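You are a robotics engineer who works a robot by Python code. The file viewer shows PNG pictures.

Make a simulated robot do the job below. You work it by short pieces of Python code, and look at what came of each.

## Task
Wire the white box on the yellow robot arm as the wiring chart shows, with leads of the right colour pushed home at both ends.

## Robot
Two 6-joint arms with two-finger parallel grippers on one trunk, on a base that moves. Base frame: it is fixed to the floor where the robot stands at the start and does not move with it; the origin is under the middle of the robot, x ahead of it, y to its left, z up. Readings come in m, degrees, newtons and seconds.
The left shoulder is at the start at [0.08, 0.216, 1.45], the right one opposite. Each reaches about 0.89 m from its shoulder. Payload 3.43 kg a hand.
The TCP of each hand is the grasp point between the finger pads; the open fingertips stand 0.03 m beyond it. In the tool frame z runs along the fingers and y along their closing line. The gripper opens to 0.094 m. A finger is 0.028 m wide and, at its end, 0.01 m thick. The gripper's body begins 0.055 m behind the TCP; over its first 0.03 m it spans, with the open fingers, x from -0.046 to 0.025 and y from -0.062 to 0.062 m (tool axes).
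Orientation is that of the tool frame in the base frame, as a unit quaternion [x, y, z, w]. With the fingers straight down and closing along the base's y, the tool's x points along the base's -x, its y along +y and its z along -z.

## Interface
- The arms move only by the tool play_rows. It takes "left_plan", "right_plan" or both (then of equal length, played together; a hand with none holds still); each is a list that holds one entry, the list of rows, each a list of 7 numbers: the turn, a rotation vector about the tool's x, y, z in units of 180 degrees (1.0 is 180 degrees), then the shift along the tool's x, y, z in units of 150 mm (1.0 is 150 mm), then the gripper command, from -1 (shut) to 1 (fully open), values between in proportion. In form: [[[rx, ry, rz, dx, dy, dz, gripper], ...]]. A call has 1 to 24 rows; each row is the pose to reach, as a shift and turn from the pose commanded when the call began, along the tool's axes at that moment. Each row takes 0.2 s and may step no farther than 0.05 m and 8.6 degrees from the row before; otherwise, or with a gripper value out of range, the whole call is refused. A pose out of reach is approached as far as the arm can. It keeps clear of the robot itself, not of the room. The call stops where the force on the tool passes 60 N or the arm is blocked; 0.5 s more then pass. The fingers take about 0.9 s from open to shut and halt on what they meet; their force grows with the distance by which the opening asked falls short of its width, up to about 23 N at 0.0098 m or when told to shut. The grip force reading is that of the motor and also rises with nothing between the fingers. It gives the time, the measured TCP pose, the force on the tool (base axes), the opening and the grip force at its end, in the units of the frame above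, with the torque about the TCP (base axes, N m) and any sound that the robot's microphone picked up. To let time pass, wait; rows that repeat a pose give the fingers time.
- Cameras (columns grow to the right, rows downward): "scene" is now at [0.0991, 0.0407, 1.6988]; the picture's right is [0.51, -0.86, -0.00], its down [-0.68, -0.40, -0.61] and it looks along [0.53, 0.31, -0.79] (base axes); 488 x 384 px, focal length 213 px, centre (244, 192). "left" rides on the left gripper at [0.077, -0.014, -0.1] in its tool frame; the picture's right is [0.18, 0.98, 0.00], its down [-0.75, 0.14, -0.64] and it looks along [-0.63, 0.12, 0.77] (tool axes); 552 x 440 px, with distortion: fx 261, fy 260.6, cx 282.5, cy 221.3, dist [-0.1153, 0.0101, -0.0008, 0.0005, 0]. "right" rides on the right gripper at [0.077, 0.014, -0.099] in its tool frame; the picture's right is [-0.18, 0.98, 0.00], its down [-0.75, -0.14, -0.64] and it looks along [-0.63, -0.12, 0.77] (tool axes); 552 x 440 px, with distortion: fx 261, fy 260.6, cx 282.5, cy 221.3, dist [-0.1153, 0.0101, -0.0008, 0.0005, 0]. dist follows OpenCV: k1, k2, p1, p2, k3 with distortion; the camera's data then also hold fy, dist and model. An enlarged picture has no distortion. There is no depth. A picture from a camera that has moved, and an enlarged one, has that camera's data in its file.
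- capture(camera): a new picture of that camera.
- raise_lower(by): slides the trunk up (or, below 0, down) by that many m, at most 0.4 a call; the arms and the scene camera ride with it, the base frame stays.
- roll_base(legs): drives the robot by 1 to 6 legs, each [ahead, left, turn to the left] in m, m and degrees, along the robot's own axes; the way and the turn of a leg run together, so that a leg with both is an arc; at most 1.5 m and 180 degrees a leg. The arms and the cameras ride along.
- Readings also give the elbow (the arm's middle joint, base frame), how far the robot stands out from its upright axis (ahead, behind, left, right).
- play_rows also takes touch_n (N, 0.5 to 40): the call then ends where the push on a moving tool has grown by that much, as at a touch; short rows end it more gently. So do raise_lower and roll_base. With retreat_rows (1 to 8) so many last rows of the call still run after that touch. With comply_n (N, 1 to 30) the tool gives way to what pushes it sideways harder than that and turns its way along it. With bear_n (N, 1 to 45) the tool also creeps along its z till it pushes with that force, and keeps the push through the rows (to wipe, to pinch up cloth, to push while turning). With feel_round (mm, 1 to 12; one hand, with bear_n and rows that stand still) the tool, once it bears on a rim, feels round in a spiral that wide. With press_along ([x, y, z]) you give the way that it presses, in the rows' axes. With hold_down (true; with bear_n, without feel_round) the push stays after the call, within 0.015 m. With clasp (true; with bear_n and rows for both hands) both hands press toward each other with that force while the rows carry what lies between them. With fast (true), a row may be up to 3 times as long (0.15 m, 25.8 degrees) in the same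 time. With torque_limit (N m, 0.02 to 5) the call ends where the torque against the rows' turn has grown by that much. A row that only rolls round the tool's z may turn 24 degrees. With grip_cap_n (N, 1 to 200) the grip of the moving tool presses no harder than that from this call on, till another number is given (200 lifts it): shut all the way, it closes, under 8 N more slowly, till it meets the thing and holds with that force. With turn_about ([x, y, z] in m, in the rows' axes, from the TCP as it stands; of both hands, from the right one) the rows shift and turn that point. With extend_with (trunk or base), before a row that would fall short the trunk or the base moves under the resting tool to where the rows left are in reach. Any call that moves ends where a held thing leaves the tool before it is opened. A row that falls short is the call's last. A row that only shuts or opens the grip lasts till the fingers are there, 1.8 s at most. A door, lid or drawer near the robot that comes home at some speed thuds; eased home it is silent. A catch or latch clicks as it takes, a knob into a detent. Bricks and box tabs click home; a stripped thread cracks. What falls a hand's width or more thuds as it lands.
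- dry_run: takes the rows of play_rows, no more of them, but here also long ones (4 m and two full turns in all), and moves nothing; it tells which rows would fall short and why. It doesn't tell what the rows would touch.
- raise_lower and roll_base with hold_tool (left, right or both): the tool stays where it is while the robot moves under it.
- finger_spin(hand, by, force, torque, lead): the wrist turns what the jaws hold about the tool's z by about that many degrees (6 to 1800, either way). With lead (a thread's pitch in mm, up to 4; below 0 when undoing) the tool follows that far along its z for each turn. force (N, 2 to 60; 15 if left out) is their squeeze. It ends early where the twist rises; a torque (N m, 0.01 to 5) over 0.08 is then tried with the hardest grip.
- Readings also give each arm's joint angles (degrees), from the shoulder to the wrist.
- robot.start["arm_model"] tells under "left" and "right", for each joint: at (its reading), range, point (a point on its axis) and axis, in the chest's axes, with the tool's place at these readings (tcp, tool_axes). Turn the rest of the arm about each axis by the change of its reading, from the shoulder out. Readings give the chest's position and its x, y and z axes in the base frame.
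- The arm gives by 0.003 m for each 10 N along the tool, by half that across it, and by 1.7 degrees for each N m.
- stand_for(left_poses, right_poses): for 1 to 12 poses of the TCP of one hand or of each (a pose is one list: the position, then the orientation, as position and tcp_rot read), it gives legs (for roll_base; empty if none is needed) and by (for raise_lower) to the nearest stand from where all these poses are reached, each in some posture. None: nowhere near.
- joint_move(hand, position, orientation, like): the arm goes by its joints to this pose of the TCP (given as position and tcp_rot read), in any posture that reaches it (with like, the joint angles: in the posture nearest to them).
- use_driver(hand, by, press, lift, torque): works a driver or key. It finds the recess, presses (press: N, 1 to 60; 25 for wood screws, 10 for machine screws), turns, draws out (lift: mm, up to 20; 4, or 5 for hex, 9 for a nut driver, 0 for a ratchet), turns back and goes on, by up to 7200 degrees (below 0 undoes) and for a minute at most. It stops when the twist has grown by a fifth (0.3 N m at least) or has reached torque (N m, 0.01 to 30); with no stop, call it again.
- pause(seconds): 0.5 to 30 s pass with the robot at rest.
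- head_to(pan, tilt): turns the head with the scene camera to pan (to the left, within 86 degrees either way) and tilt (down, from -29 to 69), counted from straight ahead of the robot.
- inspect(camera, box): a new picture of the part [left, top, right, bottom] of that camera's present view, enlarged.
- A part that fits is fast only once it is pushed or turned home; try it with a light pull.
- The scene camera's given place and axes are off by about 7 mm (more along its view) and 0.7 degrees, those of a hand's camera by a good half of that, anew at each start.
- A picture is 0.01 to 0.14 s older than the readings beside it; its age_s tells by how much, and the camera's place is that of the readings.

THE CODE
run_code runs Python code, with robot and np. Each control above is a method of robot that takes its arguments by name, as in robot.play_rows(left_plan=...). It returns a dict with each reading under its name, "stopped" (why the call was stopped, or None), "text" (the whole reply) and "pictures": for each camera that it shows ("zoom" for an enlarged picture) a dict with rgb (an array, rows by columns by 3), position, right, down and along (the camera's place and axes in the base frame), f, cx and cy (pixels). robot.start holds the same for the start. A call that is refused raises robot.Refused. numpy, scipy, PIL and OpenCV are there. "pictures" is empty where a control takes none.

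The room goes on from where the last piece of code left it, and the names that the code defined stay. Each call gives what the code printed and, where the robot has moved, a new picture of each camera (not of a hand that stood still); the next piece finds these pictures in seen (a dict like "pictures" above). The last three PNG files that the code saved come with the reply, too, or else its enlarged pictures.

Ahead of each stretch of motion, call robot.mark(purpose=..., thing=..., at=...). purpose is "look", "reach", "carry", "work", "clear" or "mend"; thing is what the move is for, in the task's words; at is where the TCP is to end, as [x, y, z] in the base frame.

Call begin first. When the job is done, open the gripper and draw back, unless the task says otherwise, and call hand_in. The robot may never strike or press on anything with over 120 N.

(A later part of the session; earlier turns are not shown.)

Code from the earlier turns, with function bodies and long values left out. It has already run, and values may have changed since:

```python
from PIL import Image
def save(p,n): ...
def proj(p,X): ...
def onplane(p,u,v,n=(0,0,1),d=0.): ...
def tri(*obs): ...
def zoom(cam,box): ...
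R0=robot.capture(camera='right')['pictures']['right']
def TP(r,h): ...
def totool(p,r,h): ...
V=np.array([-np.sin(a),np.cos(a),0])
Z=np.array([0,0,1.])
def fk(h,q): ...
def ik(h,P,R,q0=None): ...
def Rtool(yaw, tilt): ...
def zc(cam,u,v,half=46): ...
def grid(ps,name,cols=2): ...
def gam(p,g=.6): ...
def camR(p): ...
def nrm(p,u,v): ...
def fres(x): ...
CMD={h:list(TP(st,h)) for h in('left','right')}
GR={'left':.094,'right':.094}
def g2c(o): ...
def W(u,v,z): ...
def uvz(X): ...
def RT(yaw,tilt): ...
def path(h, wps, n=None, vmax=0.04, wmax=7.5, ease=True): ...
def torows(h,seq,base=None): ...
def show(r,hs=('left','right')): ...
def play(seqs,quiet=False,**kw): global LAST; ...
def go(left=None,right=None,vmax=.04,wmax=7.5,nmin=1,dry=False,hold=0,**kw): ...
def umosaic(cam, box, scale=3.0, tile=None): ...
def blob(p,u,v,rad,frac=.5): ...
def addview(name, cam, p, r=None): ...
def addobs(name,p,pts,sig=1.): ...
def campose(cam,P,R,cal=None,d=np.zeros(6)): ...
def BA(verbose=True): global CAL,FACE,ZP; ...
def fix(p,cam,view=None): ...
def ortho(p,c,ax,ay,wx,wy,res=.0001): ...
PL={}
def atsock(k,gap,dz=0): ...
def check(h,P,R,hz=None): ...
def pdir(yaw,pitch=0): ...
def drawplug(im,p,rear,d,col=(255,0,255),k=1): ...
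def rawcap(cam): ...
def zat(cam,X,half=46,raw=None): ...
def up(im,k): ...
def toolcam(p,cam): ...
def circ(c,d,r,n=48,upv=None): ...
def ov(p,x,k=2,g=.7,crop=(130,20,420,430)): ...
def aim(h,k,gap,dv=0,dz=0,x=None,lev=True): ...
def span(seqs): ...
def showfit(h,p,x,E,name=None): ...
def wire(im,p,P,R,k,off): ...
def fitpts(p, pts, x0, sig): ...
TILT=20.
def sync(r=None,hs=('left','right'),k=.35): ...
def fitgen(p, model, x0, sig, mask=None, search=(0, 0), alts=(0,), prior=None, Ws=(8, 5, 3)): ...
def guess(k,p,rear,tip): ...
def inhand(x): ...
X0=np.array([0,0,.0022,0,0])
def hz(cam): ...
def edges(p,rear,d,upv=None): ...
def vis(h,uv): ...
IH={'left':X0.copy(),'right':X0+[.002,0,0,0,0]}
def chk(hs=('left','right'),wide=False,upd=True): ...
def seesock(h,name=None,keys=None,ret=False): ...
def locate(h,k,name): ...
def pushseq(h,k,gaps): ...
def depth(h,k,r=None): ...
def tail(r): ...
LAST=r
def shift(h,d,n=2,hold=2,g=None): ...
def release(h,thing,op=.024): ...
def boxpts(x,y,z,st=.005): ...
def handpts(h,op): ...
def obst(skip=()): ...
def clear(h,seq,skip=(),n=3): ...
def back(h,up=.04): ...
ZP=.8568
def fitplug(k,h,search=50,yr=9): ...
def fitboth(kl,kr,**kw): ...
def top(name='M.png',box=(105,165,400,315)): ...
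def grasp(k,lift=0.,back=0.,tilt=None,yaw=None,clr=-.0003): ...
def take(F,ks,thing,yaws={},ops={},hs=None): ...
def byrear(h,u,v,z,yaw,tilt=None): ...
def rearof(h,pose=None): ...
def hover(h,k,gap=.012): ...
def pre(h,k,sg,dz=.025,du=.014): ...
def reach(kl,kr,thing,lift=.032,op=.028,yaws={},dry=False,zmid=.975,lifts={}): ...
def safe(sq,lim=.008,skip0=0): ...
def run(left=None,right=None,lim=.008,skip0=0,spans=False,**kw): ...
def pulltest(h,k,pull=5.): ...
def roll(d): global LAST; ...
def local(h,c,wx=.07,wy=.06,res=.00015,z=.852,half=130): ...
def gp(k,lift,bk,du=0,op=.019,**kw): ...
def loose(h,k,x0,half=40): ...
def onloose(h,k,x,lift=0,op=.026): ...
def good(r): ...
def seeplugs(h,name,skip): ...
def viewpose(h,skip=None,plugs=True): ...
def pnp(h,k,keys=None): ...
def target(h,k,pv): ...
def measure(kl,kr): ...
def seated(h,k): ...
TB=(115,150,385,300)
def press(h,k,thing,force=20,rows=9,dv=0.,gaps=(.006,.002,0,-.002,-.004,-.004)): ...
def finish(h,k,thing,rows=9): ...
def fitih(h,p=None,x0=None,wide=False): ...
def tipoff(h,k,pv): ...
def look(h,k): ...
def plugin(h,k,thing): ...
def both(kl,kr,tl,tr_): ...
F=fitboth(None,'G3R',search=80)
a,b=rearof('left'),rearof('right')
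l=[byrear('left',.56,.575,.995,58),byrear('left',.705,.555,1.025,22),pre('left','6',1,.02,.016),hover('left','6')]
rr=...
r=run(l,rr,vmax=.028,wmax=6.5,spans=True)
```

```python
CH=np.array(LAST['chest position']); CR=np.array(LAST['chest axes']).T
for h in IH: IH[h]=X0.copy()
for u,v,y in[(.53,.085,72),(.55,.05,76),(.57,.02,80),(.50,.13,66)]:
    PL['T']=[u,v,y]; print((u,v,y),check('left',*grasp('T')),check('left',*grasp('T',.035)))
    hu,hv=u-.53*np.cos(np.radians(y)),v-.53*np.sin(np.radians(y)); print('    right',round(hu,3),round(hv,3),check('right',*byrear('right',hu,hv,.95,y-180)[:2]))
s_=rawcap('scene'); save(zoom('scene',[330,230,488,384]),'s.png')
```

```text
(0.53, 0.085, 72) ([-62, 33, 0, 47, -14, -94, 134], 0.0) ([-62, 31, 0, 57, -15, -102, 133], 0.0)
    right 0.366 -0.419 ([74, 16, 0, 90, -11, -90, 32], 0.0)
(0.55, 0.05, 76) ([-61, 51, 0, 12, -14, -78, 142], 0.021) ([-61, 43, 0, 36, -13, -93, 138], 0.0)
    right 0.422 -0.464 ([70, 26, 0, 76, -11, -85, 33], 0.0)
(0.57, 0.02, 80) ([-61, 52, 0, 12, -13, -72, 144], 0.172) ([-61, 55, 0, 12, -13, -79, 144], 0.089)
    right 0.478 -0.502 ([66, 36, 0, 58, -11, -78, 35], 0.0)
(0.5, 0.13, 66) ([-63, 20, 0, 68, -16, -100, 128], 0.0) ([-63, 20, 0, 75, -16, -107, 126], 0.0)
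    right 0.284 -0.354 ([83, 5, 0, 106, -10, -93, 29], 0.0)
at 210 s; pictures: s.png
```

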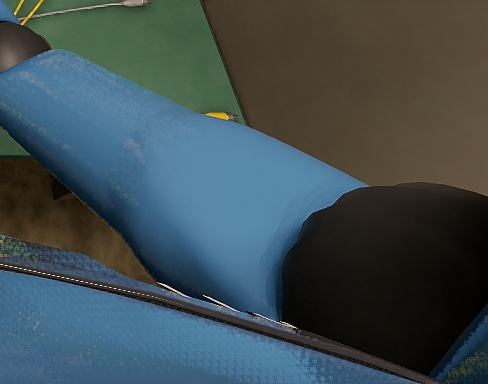

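```python
def dry(h,wps):
    sq=path(h,wps,20,.04,7.5); print(h,robot.dry_run(**{h+'_plan':[torows(h,sq)]})['text'])
for u,v,y in[(.53,.085,72),(.51,.11,68),(.545,.075,72)]:
    PL['T']=[u,v,y]; dry('left',[(W(.68,.45,1.05),RT(30,TILT),.028),(W(.58,.25,.99),RT(60,TILT),.028),(*grasp('T',.035),.028),(*grasp('T'),.028)])
dry('right',[(W(.7,0,1.05),RT(-50,TILT),.028),(*grasp('G2R',.035),.028),byrear('right',.5,-.3,.95,-100),byrear('right',.36,-.41,.95,-108)])
# cabinet corners from two earlier right-camera views (hand poses known)
def campic(u,v,z,yaw):
    c,Rc=campose('right',W(u,v,z),RT(yaw,TILT)); q=dict(R0); q.update(position=c,right=Rc[:,0],down=Rc[:,1],along=Rc[:,2]); return q
pa=campic(.4907,.0252,.9511,-80); pb=campic(.4926,-.1882,.97,-82); pc=campic(.5407,-.1804,.9148,-91)
for ua,ub in[((80,75),(52,20)),((134,157),(117,128)),((83,353),(48,341))]:
    X,e=tri((pa,*ua),(pb,*ub)); print(uvz(X),e, uvz(onplane(pa,*ua,d=0)))
```

```text
left left hand would fall short: row 10, 11, 12, 13, 14, 15, 16, 17, 18, 19, 20 (row 10: the arm would meet the other arm; short by 0.028 m and 3.0 degrees; no clear posture reaches the last pose from here; it does with the base 0.0 m ahead and -0.3 to the left; with extend_with the robot looks for a place from which the rows are in reach)
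left left hand would fall short: row 10, 11, 12, 13, 14, 15, 16, 17, 18, 19, 20 (row 10: the arm would meet the other arm; short by 0.023 m and 3.0 degrees; no clear posture reaches the last pose from here; it does with the base 0.0 m ahead and -0.2 to the left; with extend_with the robot looks for a place from which the rows are in reach)
left left hand would fall short: row 10, 11, 12, 13, 14, 15, 16, 17, 18, 19, 20 (row 10: the arm would meet the other arm; short by 0.03 m and 4.0 degrees; no clear posture reaches the last pose from here; it does with the base 0.0 m ahead and -0.3 to the left; with extend_with the robot looks for a place from which the rows are in reach)
right every row is in reach
[-0.1689 -0.3018  0.1281] [3.1, 3.1] [-0.2594 -0.3637  0.    ]
[-0.2268 -0.8091  0.042 ] [11.2, 11.2] [-0.2433 -0.8419  0.    ]
[-0.1887 -0.7729  0.9627] [1.5, 1.5] [-13.1388 -18.1441   0.    ]
at 210 s; pictures: scene
```

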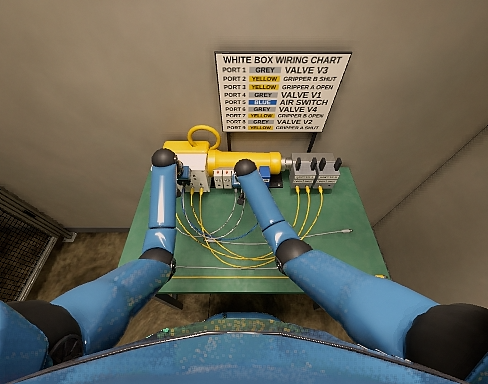

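```python
def dry2(l,rr):
    print(robot.dry_run(left_plan=[torows('left',path('left',l,22,.04,7.5))],right_plan=[torows('right',path('right',rr,22,.04,7.5))])['text'])
rr=[(W(.7,0,1.05),RT(-50,TILT),.028),byrear('right',.5,-.3,.95,-100),byrear('right',.36,-.41,.95,-108)]
for u,v,y in[(.53,.085,72),(.51,.11,68),(.545,.075,72)]:
    PL['T']=[u,v,y]; dry2([(W(.68,.5,1.05),RT(30,TILT),.028),(W(.58,.3,.99),RT(60,TILT),.028),(*grasp('T',.035),.028),(*grasp('T'),.028)],rr)
```

```text
left hand would fall short: row 18, 19, 20, 21, 22 (row 18: the arm would meet the robot's body; short by 0.024 m and 1.0 degrees; no clear posture reaches the last pose from here; it does with the base 0.0 m ahead and -0.3 to the left; with extend_with the robot looks for a place from which the rows are in reach)
left hand would fall short: row 18, 19, 20, 21, 22 (row 18: the arm would meet the robot's body; short by 0.025 m and 1.0 degrees; no clear posture reaches the last pose from here; it does with the base 0.0 m ahead and -0.2 to the left; with extend_with the robot looks for a place from which the rows are in reach)
left hand would fall short: row 18, 19, 20, 21, 22 (row 18: the arm would meet the robot's body; short by 0.018 m and 1.0 degrees; no clear posture reaches the last pose from here; it does with the base 0.0 m ahead and -0.3 to the left; with extend_with the robot looks for a place from which the rows are in reach)
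at 210 s; pictures: scene
```

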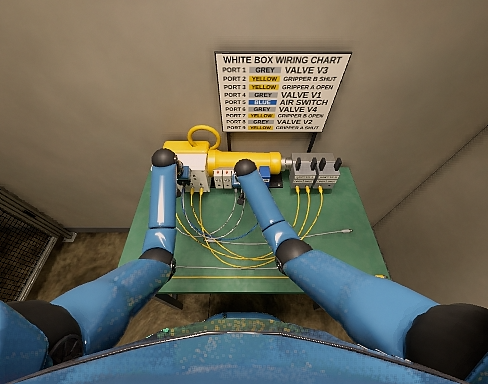

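```python
rr=[(W(.7,0,1.05),RT(-50,TILT),.028),byrear('right',.6,-.2,.9,-95),byrear('right',.524,-.29,.88,-98)]
for u,v,y in[(.60,.245,83),(.60,.22,83)]:
    PL['T']=[u,v,y]; print(check('left',*grasp('T',.035))); dry2([(W(.68,.5,1.05),RT(30,TILT),.028),(W(.62,.36,.99),RT(60,TILT),.028),(*grasp('T',.035),.028),(*grasp('T'),.028)],rr)
for u,v,y in[(.60,.2,-90),(.60,.225,-90)]:
    PL['T']=[u,v,y]; print(check('right',*grasp('T',.035))); dry2([(W(.68,.6,1.05),RT(50,TILT),.028),byrear('left',.59,.75,.9,90)],[(W(.68,.2,1.0),RT(-50,TILT),.028),(*grasp('T',.035),.028),(*grasp('T'),.028)])
```

```text
([-43, 16, 0, 80, -17, -107, 123], 0.0)
every row is in reach
([-45, 19, 0, 75, -16, -107, 125], 0.0)
every row is in reach
([-29, 5, 0, 95, -18, -109, 114], 0.0)
every row is in reach
([-32, 7, 0, 92, -18, -109, 117], 0.0)
every row is in reach
at 210 s; pictures: scene
```

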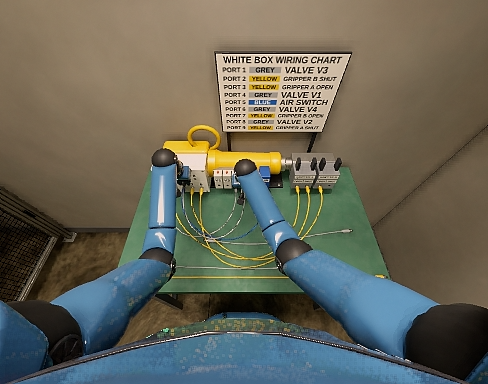

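```python
PL['G2R']=[.671,-.131,-86.]; PL['G2L']=[.607,.235,86.]
hl=(*grasp('G2L',.045),.028); hr_=(*grasp('G2R',.032),.028)
l=[back('left',.045),(W(.70,.43,1.045),RT(40,TILT),.028),(W(.62,.28,.965),RT(78,TILT),.028),hl]
rr=[back('right',.05),(W(.725,.06,1.015),RT(-45,TILT),.028),(W(.68,-.11,.96),RT(-78,TILT),.028),hr_]
robot.mark(purpose='reach',thing='grey lead for port 8 and valve V2',at=hr_[0].tolist())
r=run(l,rr,skip0=2,vmax=.035,wmax=7.5); sync(); F=fitboth(None,'G2R')
```

```text
18 rows; every row is in reach
left least clearance 35.4 ('finger', 'cable6', 4)
right least clearance 41.9 ('finger', 'cableV4', 3)
left uvz [0.6071 0.2469 0.9263] err mm [-0.9 -1.6 -1. ] deg [-0.02 -0.28 -0.09] F [ 0.8 -0.5  0.2] open 0.0281 0.1 q [-44, 18, 0, 78, -16, -109, 126]
right uvz [ 0.6734 -0.1453  0.9154] err mm [ 1.5 -0.8  1.1] deg [-0.11 -0.04 -0.08] F [-0.4  0.1  0.4] open 0.0282 0.2 q [20, 12, 0, 85, -18, -89, 65]
 t 214.1 stopped None chest [0.1076, 0.32, 1.4503] {}
G2R fit [ 0.6705 -0.1293  0.8565] -84.7 -0.15 q 0.97 moved mm [-0.5  1.7] cam-vs-cmd [ 0.7 -1.6  0.2]
at 214 s; pictures: scene, right, left, o.png
```

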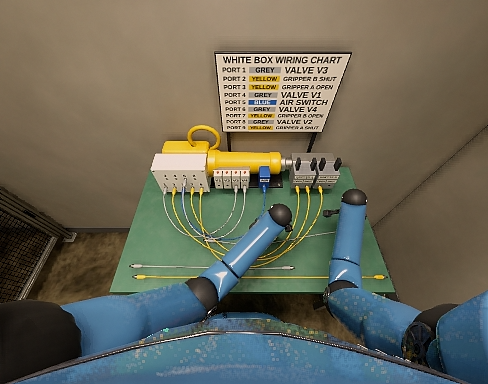

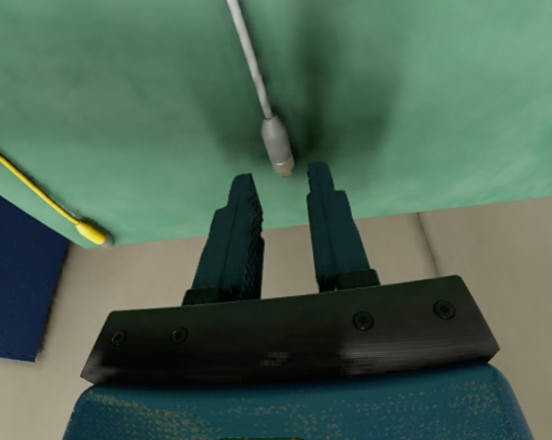

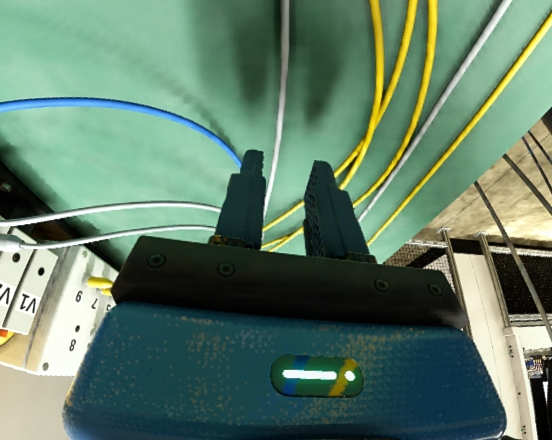

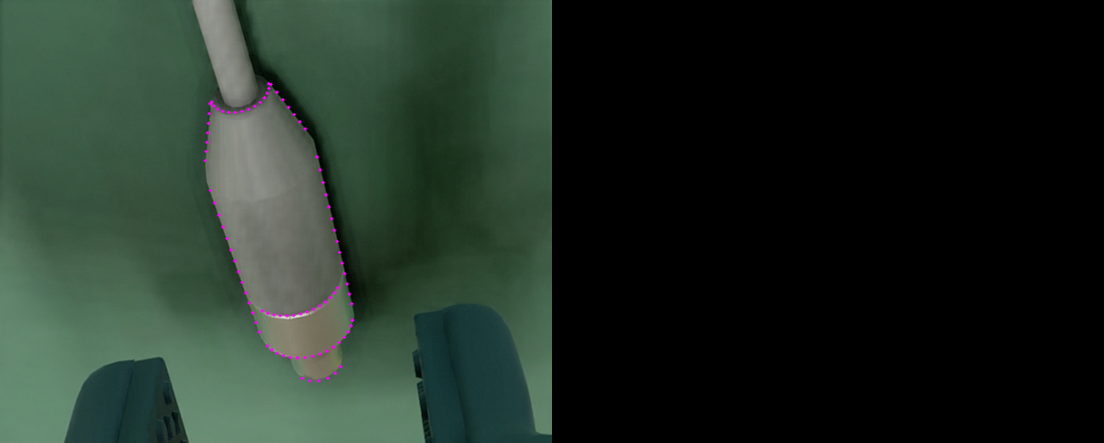

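```python
r=take(F,{'right':'G2R'},'grey lead for port 8 and valve V2'); b=rearof('right')
assert .0125<r['right_opening']<.0145
robot.mark(purpose='carry',thing='grey lead, draw its other plug into the open',at=byrear('right',.575,-.303,.872,-94)[0].tolist())
r=run(None,[byrear('right',b[0]-.004,b[1]-.012,.866,-86),byrear('right',.645,-.195,.872,-88)],vmax=.006,touch_n=4)
r=run(None,[byrear('right',.575,-.303,.872,-94)],vmax=.018)
MT=top(box=TB)
```

```text
right clearance [(('body', 'cableBO'), np.float64(66.6), 5)]
right uvz [ 0.6717 -0.141   0.8832] err mm [-0.1  1.8  0.9] deg [-0.16 -0.15 -0.11] F [0.3 0.4 3. ] open 0.0135 22.7 q [19, 12, 0, 80, -18, -83, 66]
 t 216.2 stopped None chest [0.1077, 0.3207, 1.4502] {}
right in hand mm [-0.29 -0.29  2.22] deg [-0.01 -0.15] q 0.84
14 rows; every row is in reach
right least clearance 68.5 ('body', 'cableBO', 1)
right uvz [ 0.6467 -0.2082  0.8977] err mm [ 0.9  0.6 -0.2] deg [-0.16 -0.12  0.03] F [ 0.5 -0.   0.5] open 0.0135 22.8 q [28, 13, 0, 81, -17, -84, 60]
 t 219.8 stopped None chest [0.1081, 0.3204, 1.4502] {}
9 rows; every row is in reach
right least clearance 99.3 ('cam', 'cableBO', 1)
right uvz [ 0.5747 -0.3176  0.8966] err mm [ 0.4 -0.8 -1.3] deg [-0.04 -0.14  0.31] F [ 1.  -0.6  0.2] open 0.0135 22.8 q [45, 15, 0, 78, -15, -80, 50]
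 t 222.2 stopped None chest [0.1082, 0.3203, 1.4502] {}
at 222 s; pictures: scene, right, o.png, M.png
```

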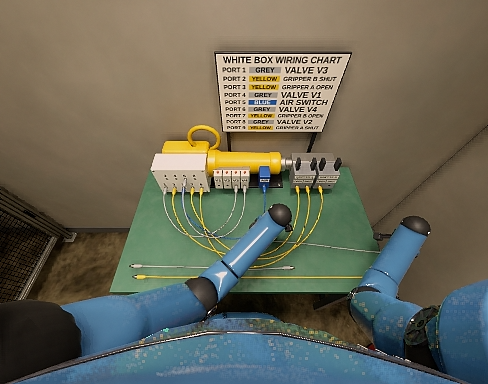

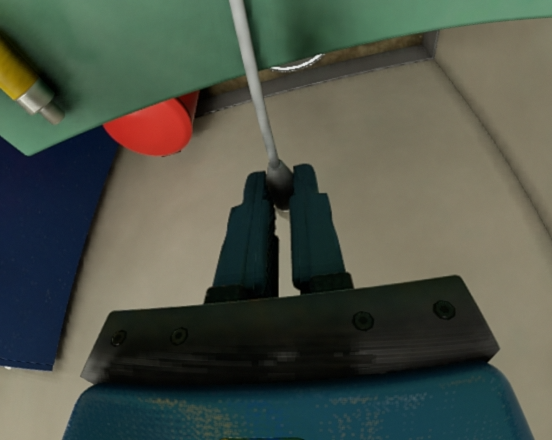

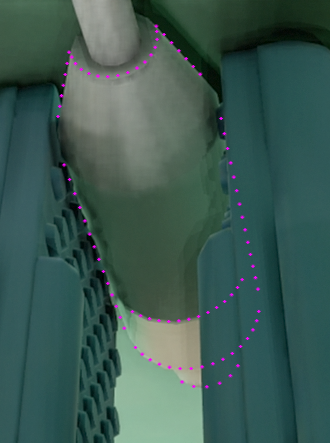

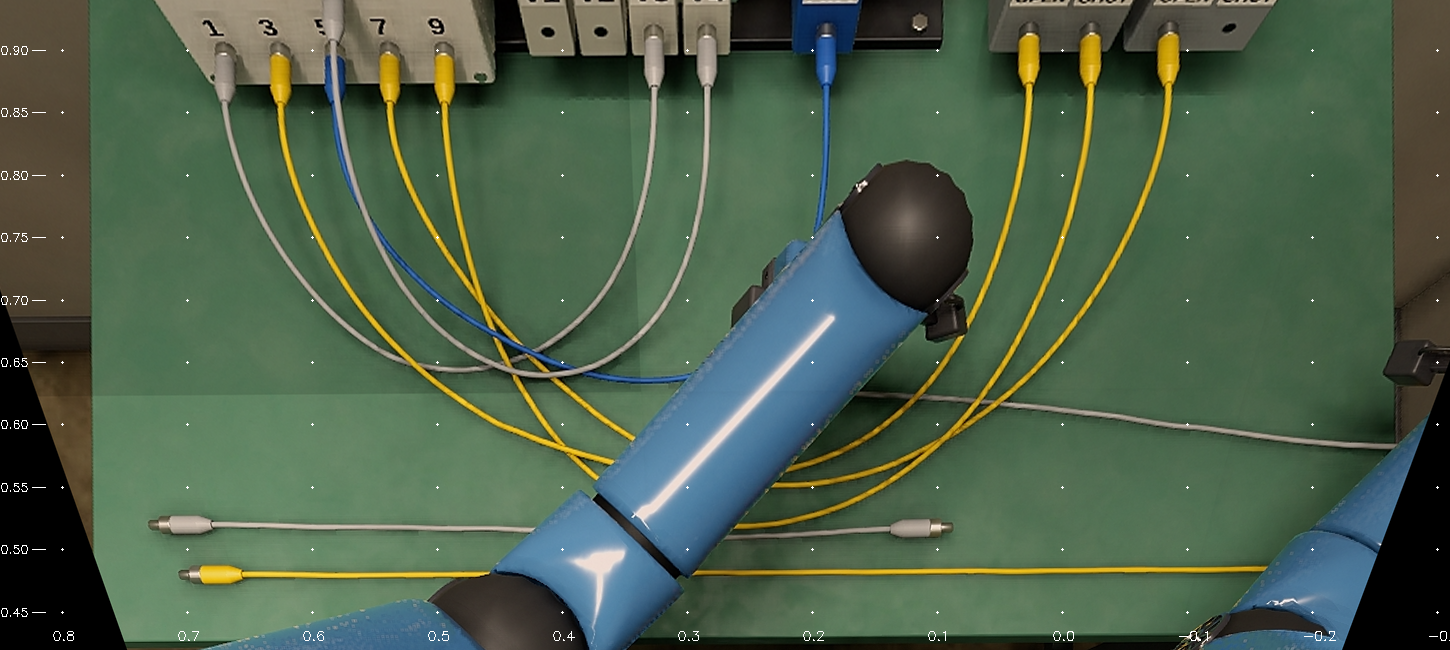

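```python
PL['G2L']=[.625,.233,90.]
save(rawcap('left'),'raw.png'); F=fitboth('G2L',None,search=80); Image.fromarray(local('left',(.625,.25),.07,.05,z=ZP)).save('s.png')
```

```text
G2L fit [0.6286 0.2325 0.8574] 86.7 0.07 q 0.85 moved mm [ 3.6 -0.5] cam-vs-cmd [-1.   0.2  0.2]
at 222 s; pictures: raw.png, o.png, s.png
```

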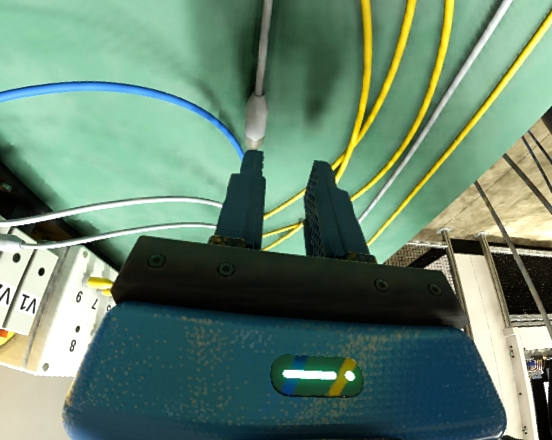

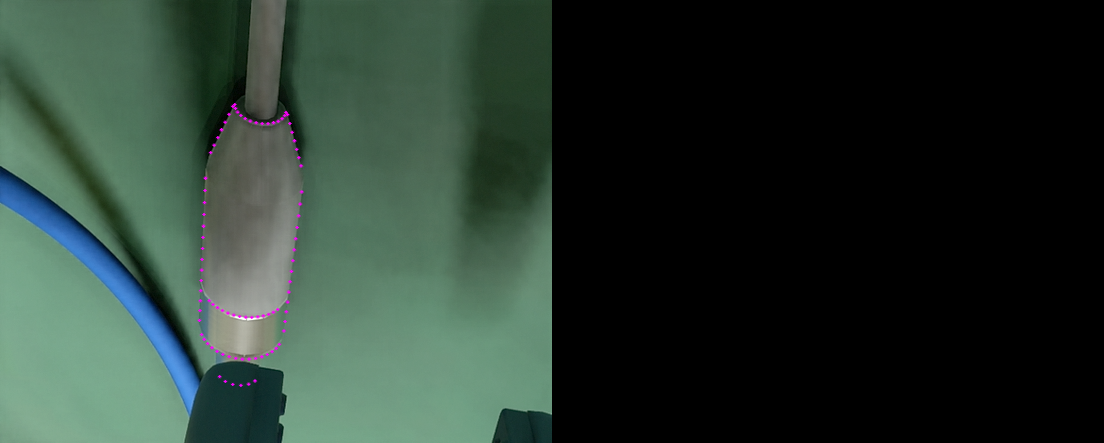

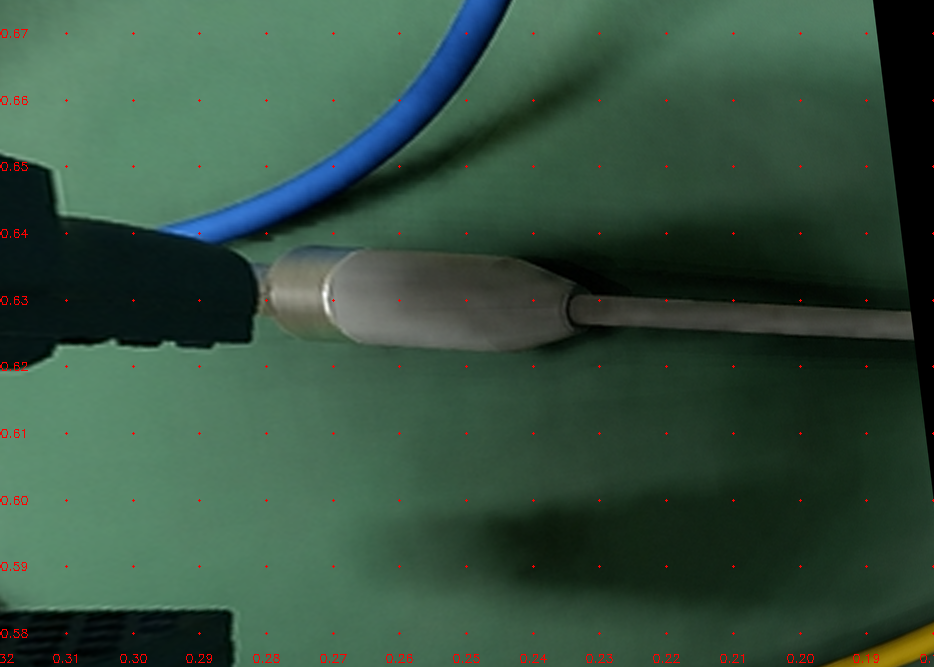

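```python
PL['G2L']=[.623,.205,83.]
r=run([(*grasp('G2L',.034),.026)],[byrear('right',.535,-.327,.872,-98)],vmax=.014); sync(hs=['left'])
F=fitboth('G2L',None,search=70); Image.fromarray(local('left',(.62,.225),.07,.05,z=ZP)).save('s.png')
```

```text
5 rows; every row is in reach
left least clearance 101.8 ('body', 'cableAIR', 5)
right least clearance 202.8 ('cam', 'cableBO', 1)
left uvz [0.6239 0.2183 0.917 ] err mm [-0.7 -0.1  0.7] deg [0.27 0.09 0.1 ] F [ 0.3  0.4 -0.9] open 0.0258 0.0 q [-45, 24, 0, 68, -16, -104, 126]
right uvz [ 0.534  -0.3411  0.8966] err mm [ 0.6 -0.4 -1.3] deg [-0.05  0.02  0.08] F [-0.8 -0.   0.2] open 0.0135 23.6 q [50, 14, 0, 79, -15, -80, 48]
 t 224.0 stopped None chest [0.1082, 0.3203, 1.4502] {}
G2L fit [0.6291 0.2047 0.8558] 85.1 -0.1 q 0.89 moved mm [ 6.1 -0.3] cam-vs-cmd [ 0.5  2.2 -1.2]
at 224 s; pictures: scene, right, left, o.png, s.png
```

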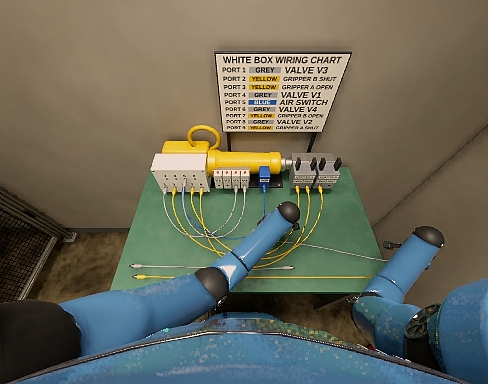

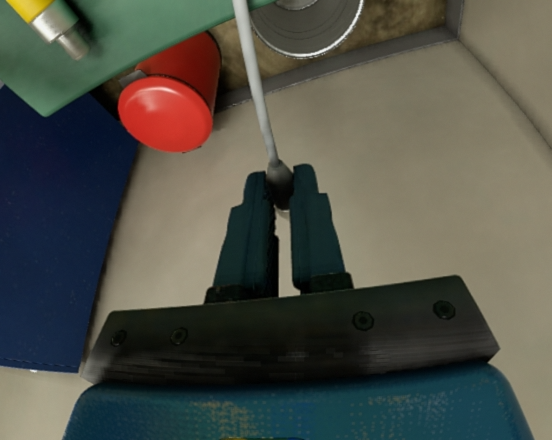

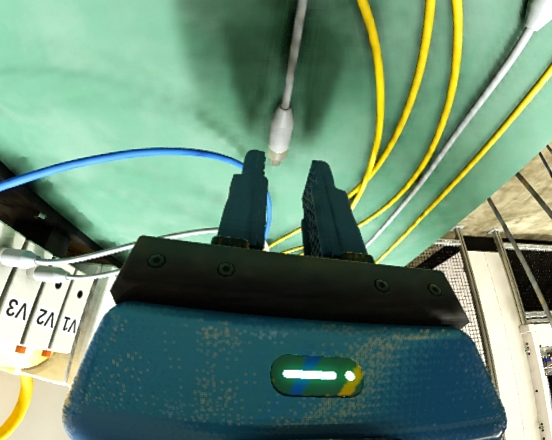

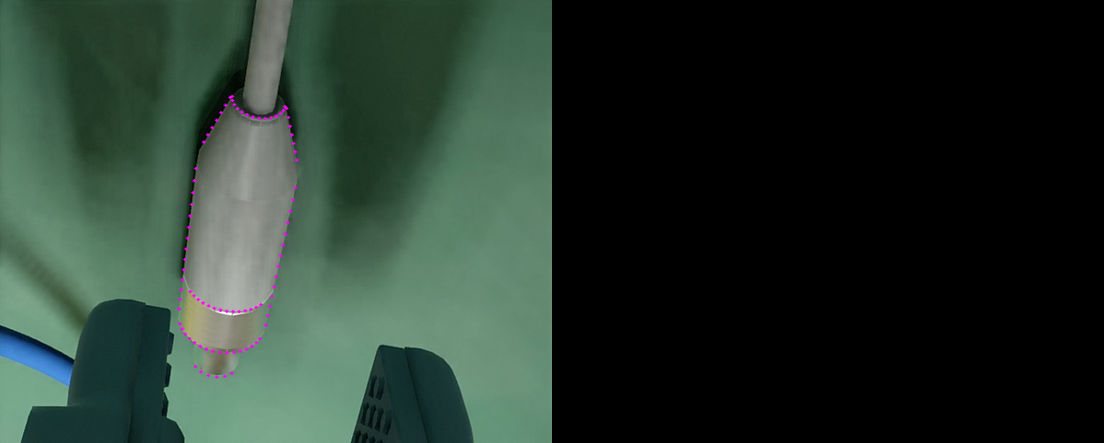

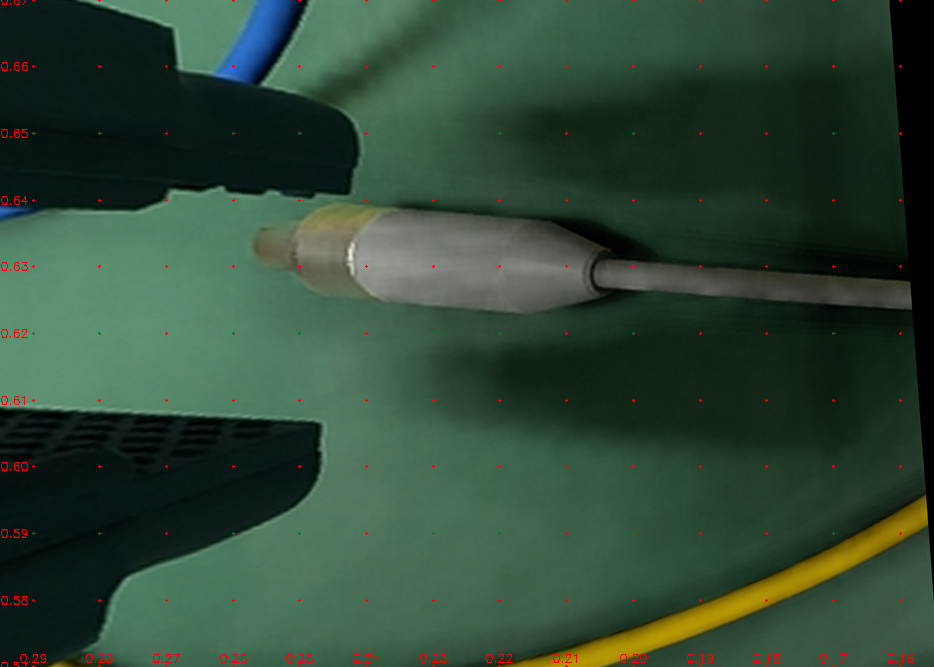

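```python
print(F)
print(PL)
print({h:(uvz(CMD[h][0]),GR[h]) for h in CMD})
top(box=TB)
```

```text
{'left': ([np.float64(0.6290603013345706), np.float64(0.20470540649376318), np.float64(85.13551256700886)], {'position': array([0.5854, 0.2534, 0.9891]), 'right': array([-0.9565, -0.2866, -0.054 ]), 'down': array([-0.188 ,  0.4645,  0.8654]), 'along': array([-0.2229,  0.8379, -0.4982]), 'f': 1138.4, 'cx': 246.2, 'cy': 614.9, 'age_s': 0.046, 'rgb': array([[[ 31,  62,  42],
        [ 33,  64,  46],
        [ 37,  69,  50],
        ...,
        [ 39,  71,  49],
        [ 36,  69,  45],
        [ 38,  71,  46]],

       [[ 31,  62,  43],
        [ 36,  67,  48],
        [ 37,  69,  50],
        ...,
        [ 41,  73,  51],
        [ 39,  71,  49],
        [ 38,  70,  47]],

       [[ 31,  63,  44],
        [ 36,  68,  49],
        [ 38,  70,  51],
        ...,
        [ 40,  72,  51],
        [ 40,  73,  51],
        [ 40,  72,  50]],

       ...,

       [[ 94, 145, 113],
        [ 96, 146, 115],
        [ 97, 147, 116],
        ...,
        [ 70, 117,  89],
        [ 71, 118,  91],
        [ 73, 117,  91]],

       [[ 94, 145, 112],
        [ 95, 146, 114],
        [ 96, 146, 115],
        ...,
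        [ 71, 118,  90],
        [ 69, 116,  88],
        [ 72, 117,  91]],

       [[ 95, 145, 112],
        [ 95, 145, 113],
        [ 97, 147, 116],
        ...,
        [ 72, 119,  90],
        [ 71, 118,  90],
        [ 71, 117,  90]]], shape=(443, 552, 3), dtype=uint8), 'toolP': array([0.5555, 0.3614, 0.9153]), 'toolR': array([[ 0.1085, -0.9932, -0.0416],
       [-0.932 , -0.1162,  0.3433],
       [-0.3458,  0.0016, -0.9383]]), 'cam': 'left'}, array([[[ 52,  88,  65],
        [ 55,  90,  70],
        [ 59,  95,  75],
        ...,
        [ 62,  97,  74],
        [ 58,  95,  69],
        [ 61,  97,  70]],

       [[ 52,  88,  67],
        [ 58,  93,  72],
        [ 59,  95,  75],
        ...,
        [ 64,  99,  76],
        [ 62,  97,  74],
        [ 61,  96,  71]],

       [[ 52,  89,  68],
        [ 58,  94,  74],
        [ 61,  96,  76],
        ...,
        [ 63,  98,  76],
        [ 63,  99,  76],
        [ 63,  98,  75]],

       ...,

       [[120, 166, 138],
        [122, 167, 140],
        [123, 168, 141],
        ...,
        [ 96, 142, 115],
        [ 97, 143, 117],
        [ 99, 142, 117]],

       [[120, 166, 137],
        [121, 167, 139],
        [122, 167, 140],
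        ...,
        [ 97, 143, 116],
        [ 95, 141, 114],
        [ 98, 142, 117]],

       [[121, 166, 137],
        [121, 166, 138],
        [123, 168, 141],
        ...,
        [ 98, 143, 116],
        [ 97, 143, 116],
        [ 97, 142, 116]]], shape=(443, 552, 3), dtype=uint8), np.float64(0.8558431561157751))}
{'Y1L': [np.float64(0.7892699354217941), np.float64(0.6988533813509081), np.float64(93.57600301992132)], 'Y1R': [np.float64(0.8393268916582528), np.float64(-0.1597388033668817), np.float64(-86.36267419849065)], 'G1L': [np.float64(0.780042154377696), np.float64(0.33417406459574617), np.float64(83.09907782922043)], 'G1R': [np.float64(0.7630291764475867), np.float64(-0.2040039030366394), np.float64(-83.15116381766202)], 'Y3L': [np.float64(0.7161015610878447), np.float64(0.7046115478045413), np.float64(87.85473397701892)], 'Y3R': [np.float64(0.6120872103735417), np.float64(-0.14717767029028758), np.float64(-100.36003399880245)], 'Y2L': [np.float64(0.6707661058032047), np.float64(0.6825037422412076), np.float64(87.30613755620742)], 'Y2R': [np.float64(0.6827052113134756), np.float64(-0.17946773279074343), np.float64(-90.88318359779754)], 'G2L': [0.623, 0.205, 83.0], 'G2R': [np.float64(0.6705106586427366), np.float64(-0.12928888504676603), np.float64(-84.69347162289256)], 'G3L': [np.float64(0.6163117544967582), np.float64(0.6346660950317784), np.float64(87.76154219498756)], 'G3R': [np.float64(0.6020558101413996), np.float64(0.03586068838489848), np.float64(-93.60611752447682)], 'BL': [np.float64(0.552789144956465), np.float64(0.43697568970167217), np.float64(89.80176478737611)], 'BR': [np.float64(0.5403977215253583), np.float64(-0.16506137668598359), np.float64(-91.41514338918763)], 'G4L': [np.float64(0.5186380595028304), np.float64(0.6786629858115506), 90], 'G4R':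 [np.float64(0.5161553472895345), np.float64(0.13842982737006498), np.float64(-90.79612416482499)], 'Y4L': [np.float64(0.47909364667231563), np.float64(0.6549938200249338), 90], 'Y4R': [np.float64(0.48478669586735873), np.float64(-0.20569830025693306), np.float64(-89.81349934688535)], 'T': [0.6, 0.225, -90]}
{'left': (array([0.6244, 0.2184, 0.9166]), 0.026), 'right': (array([ 0.5334, -0.3407,  0.8979]), 0.0)}
at 224 s; pictures: M.png
```

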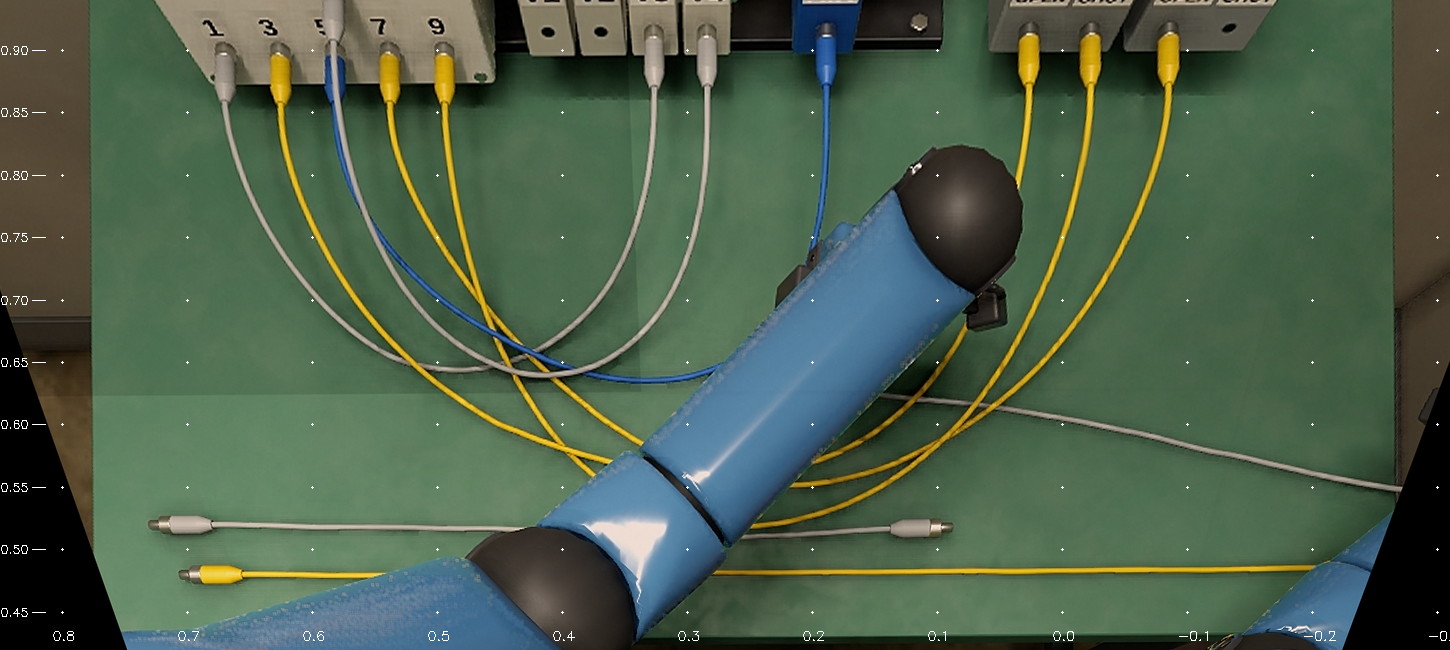

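```python
r=take(F,{'left':'G2L'},'grey lead for port 8 and valve V2')
print(r['left_opening'],r['right_opening'],IH)
print(rearof('left'),rearof('right'))
```

```text
left clearance [(('body', 'cableAIR'), np.float64(90.9), 5)]
left uvz [0.629  0.2158 0.8831] err mm [-1.2 -2.4  0.8] deg [ 0.01  0.04 -0.08] F [-0.7  0.1  2.4] open 0.0137 22.8 q [-44, 27, 0, 58, -16, -97, 129]
 t 226.1 stopped None chest [0.1078, 0.3205, 1.4502] {}
left in hand mm [0.8  0.05 2.31] deg [0.14 0.37] q 0.82
0.0137 0.0135 {'left': array([0.0008, 0.0001, 0.0023, 0.1373, 0.3662]), 'right': array([-0.0003, -0.0003,  0.0022, -0.0118, -0.1523])}
[0.6291 0.2055 0.8563] [ 0.535 -0.327  0.872]
at 226 s; pictures: scene, left, o.png
```

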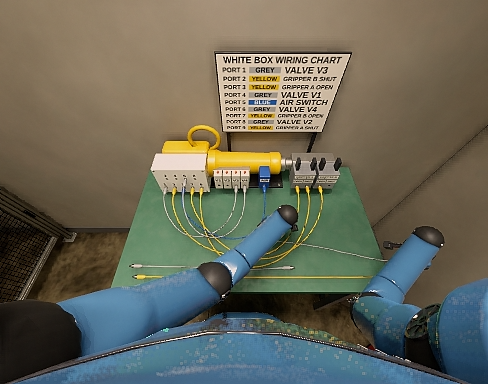

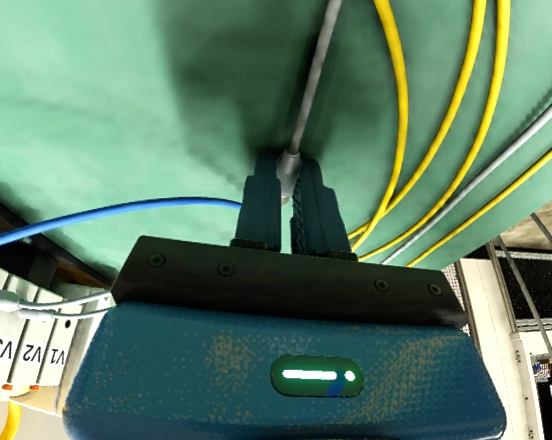

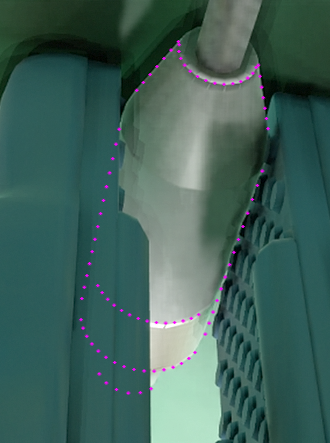

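```python
l=[byrear('left',.624,.212,.880,85),byrear('left',.612,.29,.906,87),byrear('left',.600,.462,.910,90)]
rr=[byrear('right',.546,-.312,.872,-97),byrear('right',.580,-.235,.869,-94),byrear('right',.603,-.066,.8585,-92)]
w={'left':l,'right':rr}
n=max(path(h,x,None,.028,6) for h,x in w.items()); sq={h:path(h,x,n,.028,6) for h,x in w.items()}
print(n,span(sq)); print(np.array([np.r_[rearof('left',a),rearof('right',b)] for a,b in zip(sq['left'],sq['right'])]).round(3))
print(robot.dry_run(**{h+'_plan':[torows(h,s)] for h,s in sq.items()})['text']); print(safe(sq))
```

```text
12 [0.531 0.522 0.522 0.523 0.524 0.525 0.526 0.527 0.528 0.529 0.53  0.531]
[[ 0.627  0.208  0.869  0.543 -0.317  0.872]
 [ 0.621  0.223  0.889  0.556 -0.294  0.872]
 [ 0.617  0.248  0.899  0.568 -0.271  0.871]
 [ 0.614  0.274  0.904  0.577 -0.247  0.87 ]
 [ 0.611  0.3    0.906  0.583 -0.222  0.868]
 [ 0.608  0.327  0.908  0.588 -0.196  0.867]
 [ 0.606  0.354  0.908  0.593 -0.171  0.866]
 [ 0.604  0.38   0.909  0.597 -0.145  0.864]
 [ 0.602  0.407  0.91   0.6   -0.119  0.862]
 [ 0.601  0.434  0.91   0.602 -0.093  0.861]
 [ 0.6    0.453  0.91   0.603 -0.075  0.859]
 [ 0.6    0.462  0.91   0.603 -0.066  0.858]]
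every row is in reach
left least clearance 94.2 ('body', 'cableAIR', 1)
right least clearance 117.6 ('body', 'cableBO', 11)
True
at 226 s; pictures: scene
```

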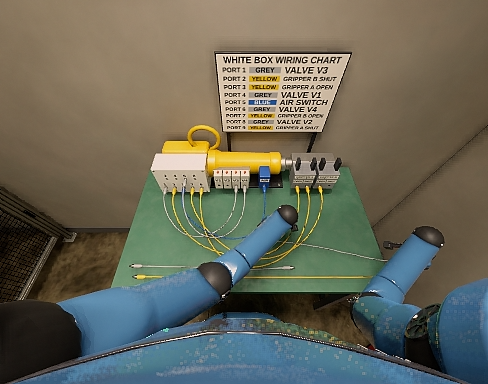

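```python
robot.mark(purpose='carry',thing='grey lead for port 8 and valve V2',at=l[-1][0].tolist())
r=play(sq)
print(r['left_opening'],r['right_opening'],r['left_force'],r['right_force'])
top(box=TB)
```

```text
left uvz [0.5999 0.4739 0.9333] err mm [-0.1 -0.8 -2.7] deg [-0.41 -0.05 -0.42] F [ 0.9 -0.3  0.1] open 0.0137 23.3 q [-16, 0, 0, 104, -20, -108, 100]
right uvz [ 0.6026 -0.0771  0.8839] err mm [-0.3  2.7 -0.5] deg [-0.03  0.17  0.07] F [ 0.3  0.3 -0.1] open 0.0135 22.6 q [13, 0, 0, 95, -20, -91, 78]
 t 229.0 stopped None chest [0.1081, 0.3205, 1.4502] {}
0.0137 0.0135 [0.9, -0.1, 0.1] [0.2, 0.4, -0.1]
at 229 s; pictures: scene, right, left, M.png
```

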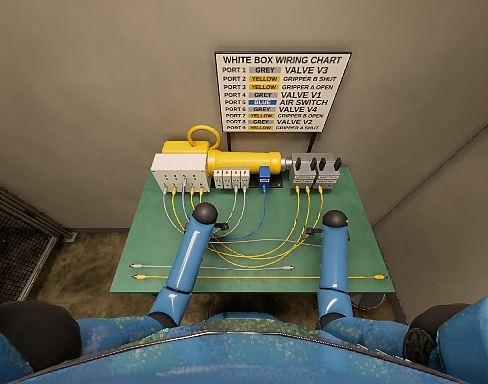

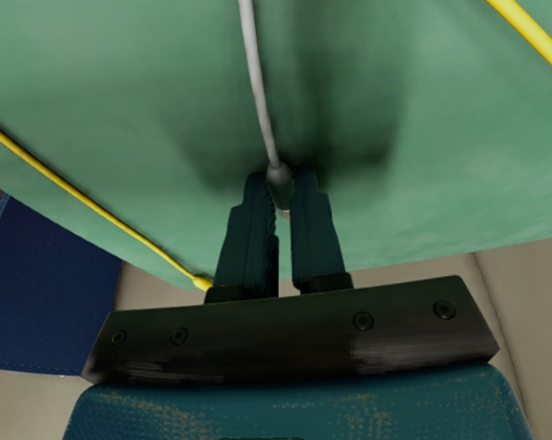

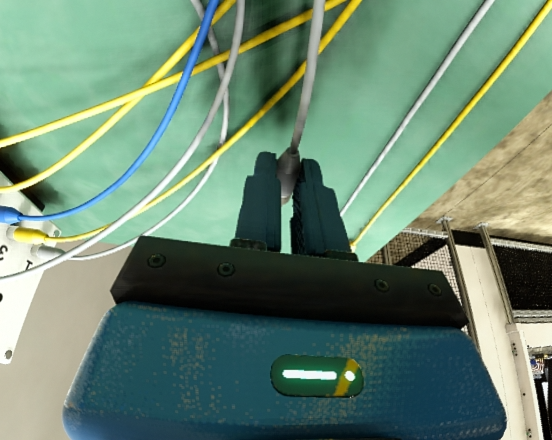

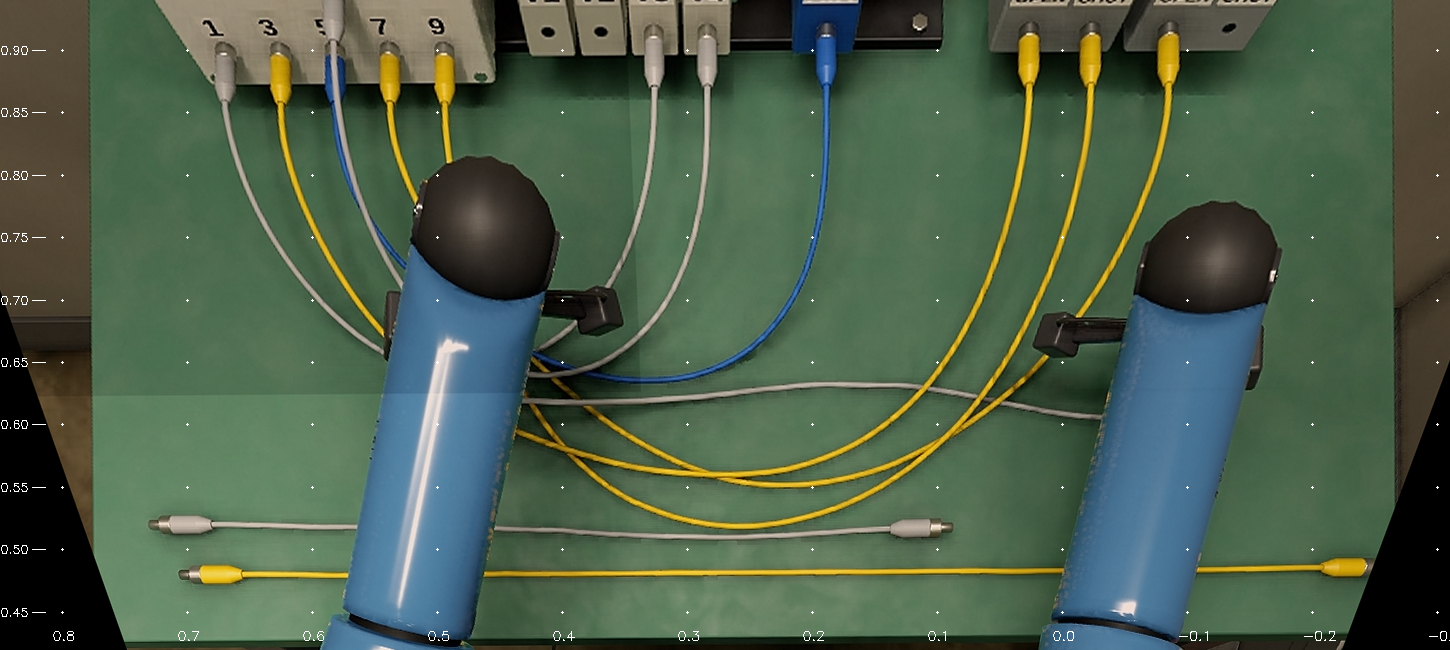

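```python
robot.mark(purpose='clear',thing='grey lead for port 8 and valve V2',at=CMD['right'][0].tolist())
r=play({'right':[(*CMD['right'],.026)]*2},quiet=True); print(r['right_opening'])
PL['G2R']=[.614,.208,-90.]
P,R=CMD['right']
rr=[(P+Z*.03,R,.026),(grasp('G2R',.055)[0]-V*.16,RT(-90,TILT),.026),(*grasp('G2R',.034),.026)]
l=[byrear('left',.606,.565,.905,90)]
robot.mark(purpose='carry',thing='grey lead for port 8 and valve V2',at=l[-1][0].tolist())
n=path('right',rr,None,.035,7); sq={'right':path('right',rr,n,.035,7)}
sl=path('left',l,n-2,.035,7); sq['left']=[(*CMD['left'],0.)]*2+sl
t=robot.dry_run(**{h+'_plan':[torows(h,s)] for h,s in sq.items()})['text']; print(n,t); assert safe(sq) and 'every row is in reach' in t
r=play(sq); sync()
top(box=TB)
```

```text
0.0264
11 every row is in reach
right least clearance 109.8 ('body', 'cableAIR', 9)
left least clearance 112.2 ('body', 'cable6', 11)
right uvz [0.6138 0.1964 0.9148] err mm [-0.2  1.9 -1.5] deg [ 0.14 -0.06  0.18] F [ 1.  -0.1  1.3] open 0.0264 0.1 q [-29, 8, 0, 91, -18, -108, 115]
left uvz [0.6058 0.5774 0.9297] err mm [-0.2 -0.3 -1.3] deg [ 0.16 -0.11 -0.01] F [ 0.5 -0.5  0. ] open 0.0137 23.0 q [1, -1, 0, 105, -21, -102, 85]
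 t 232.4 stopped None chest [0.1082, 0.3207, 1.4502] {}
at 232 s; pictures: scene, right, left, M.png
```

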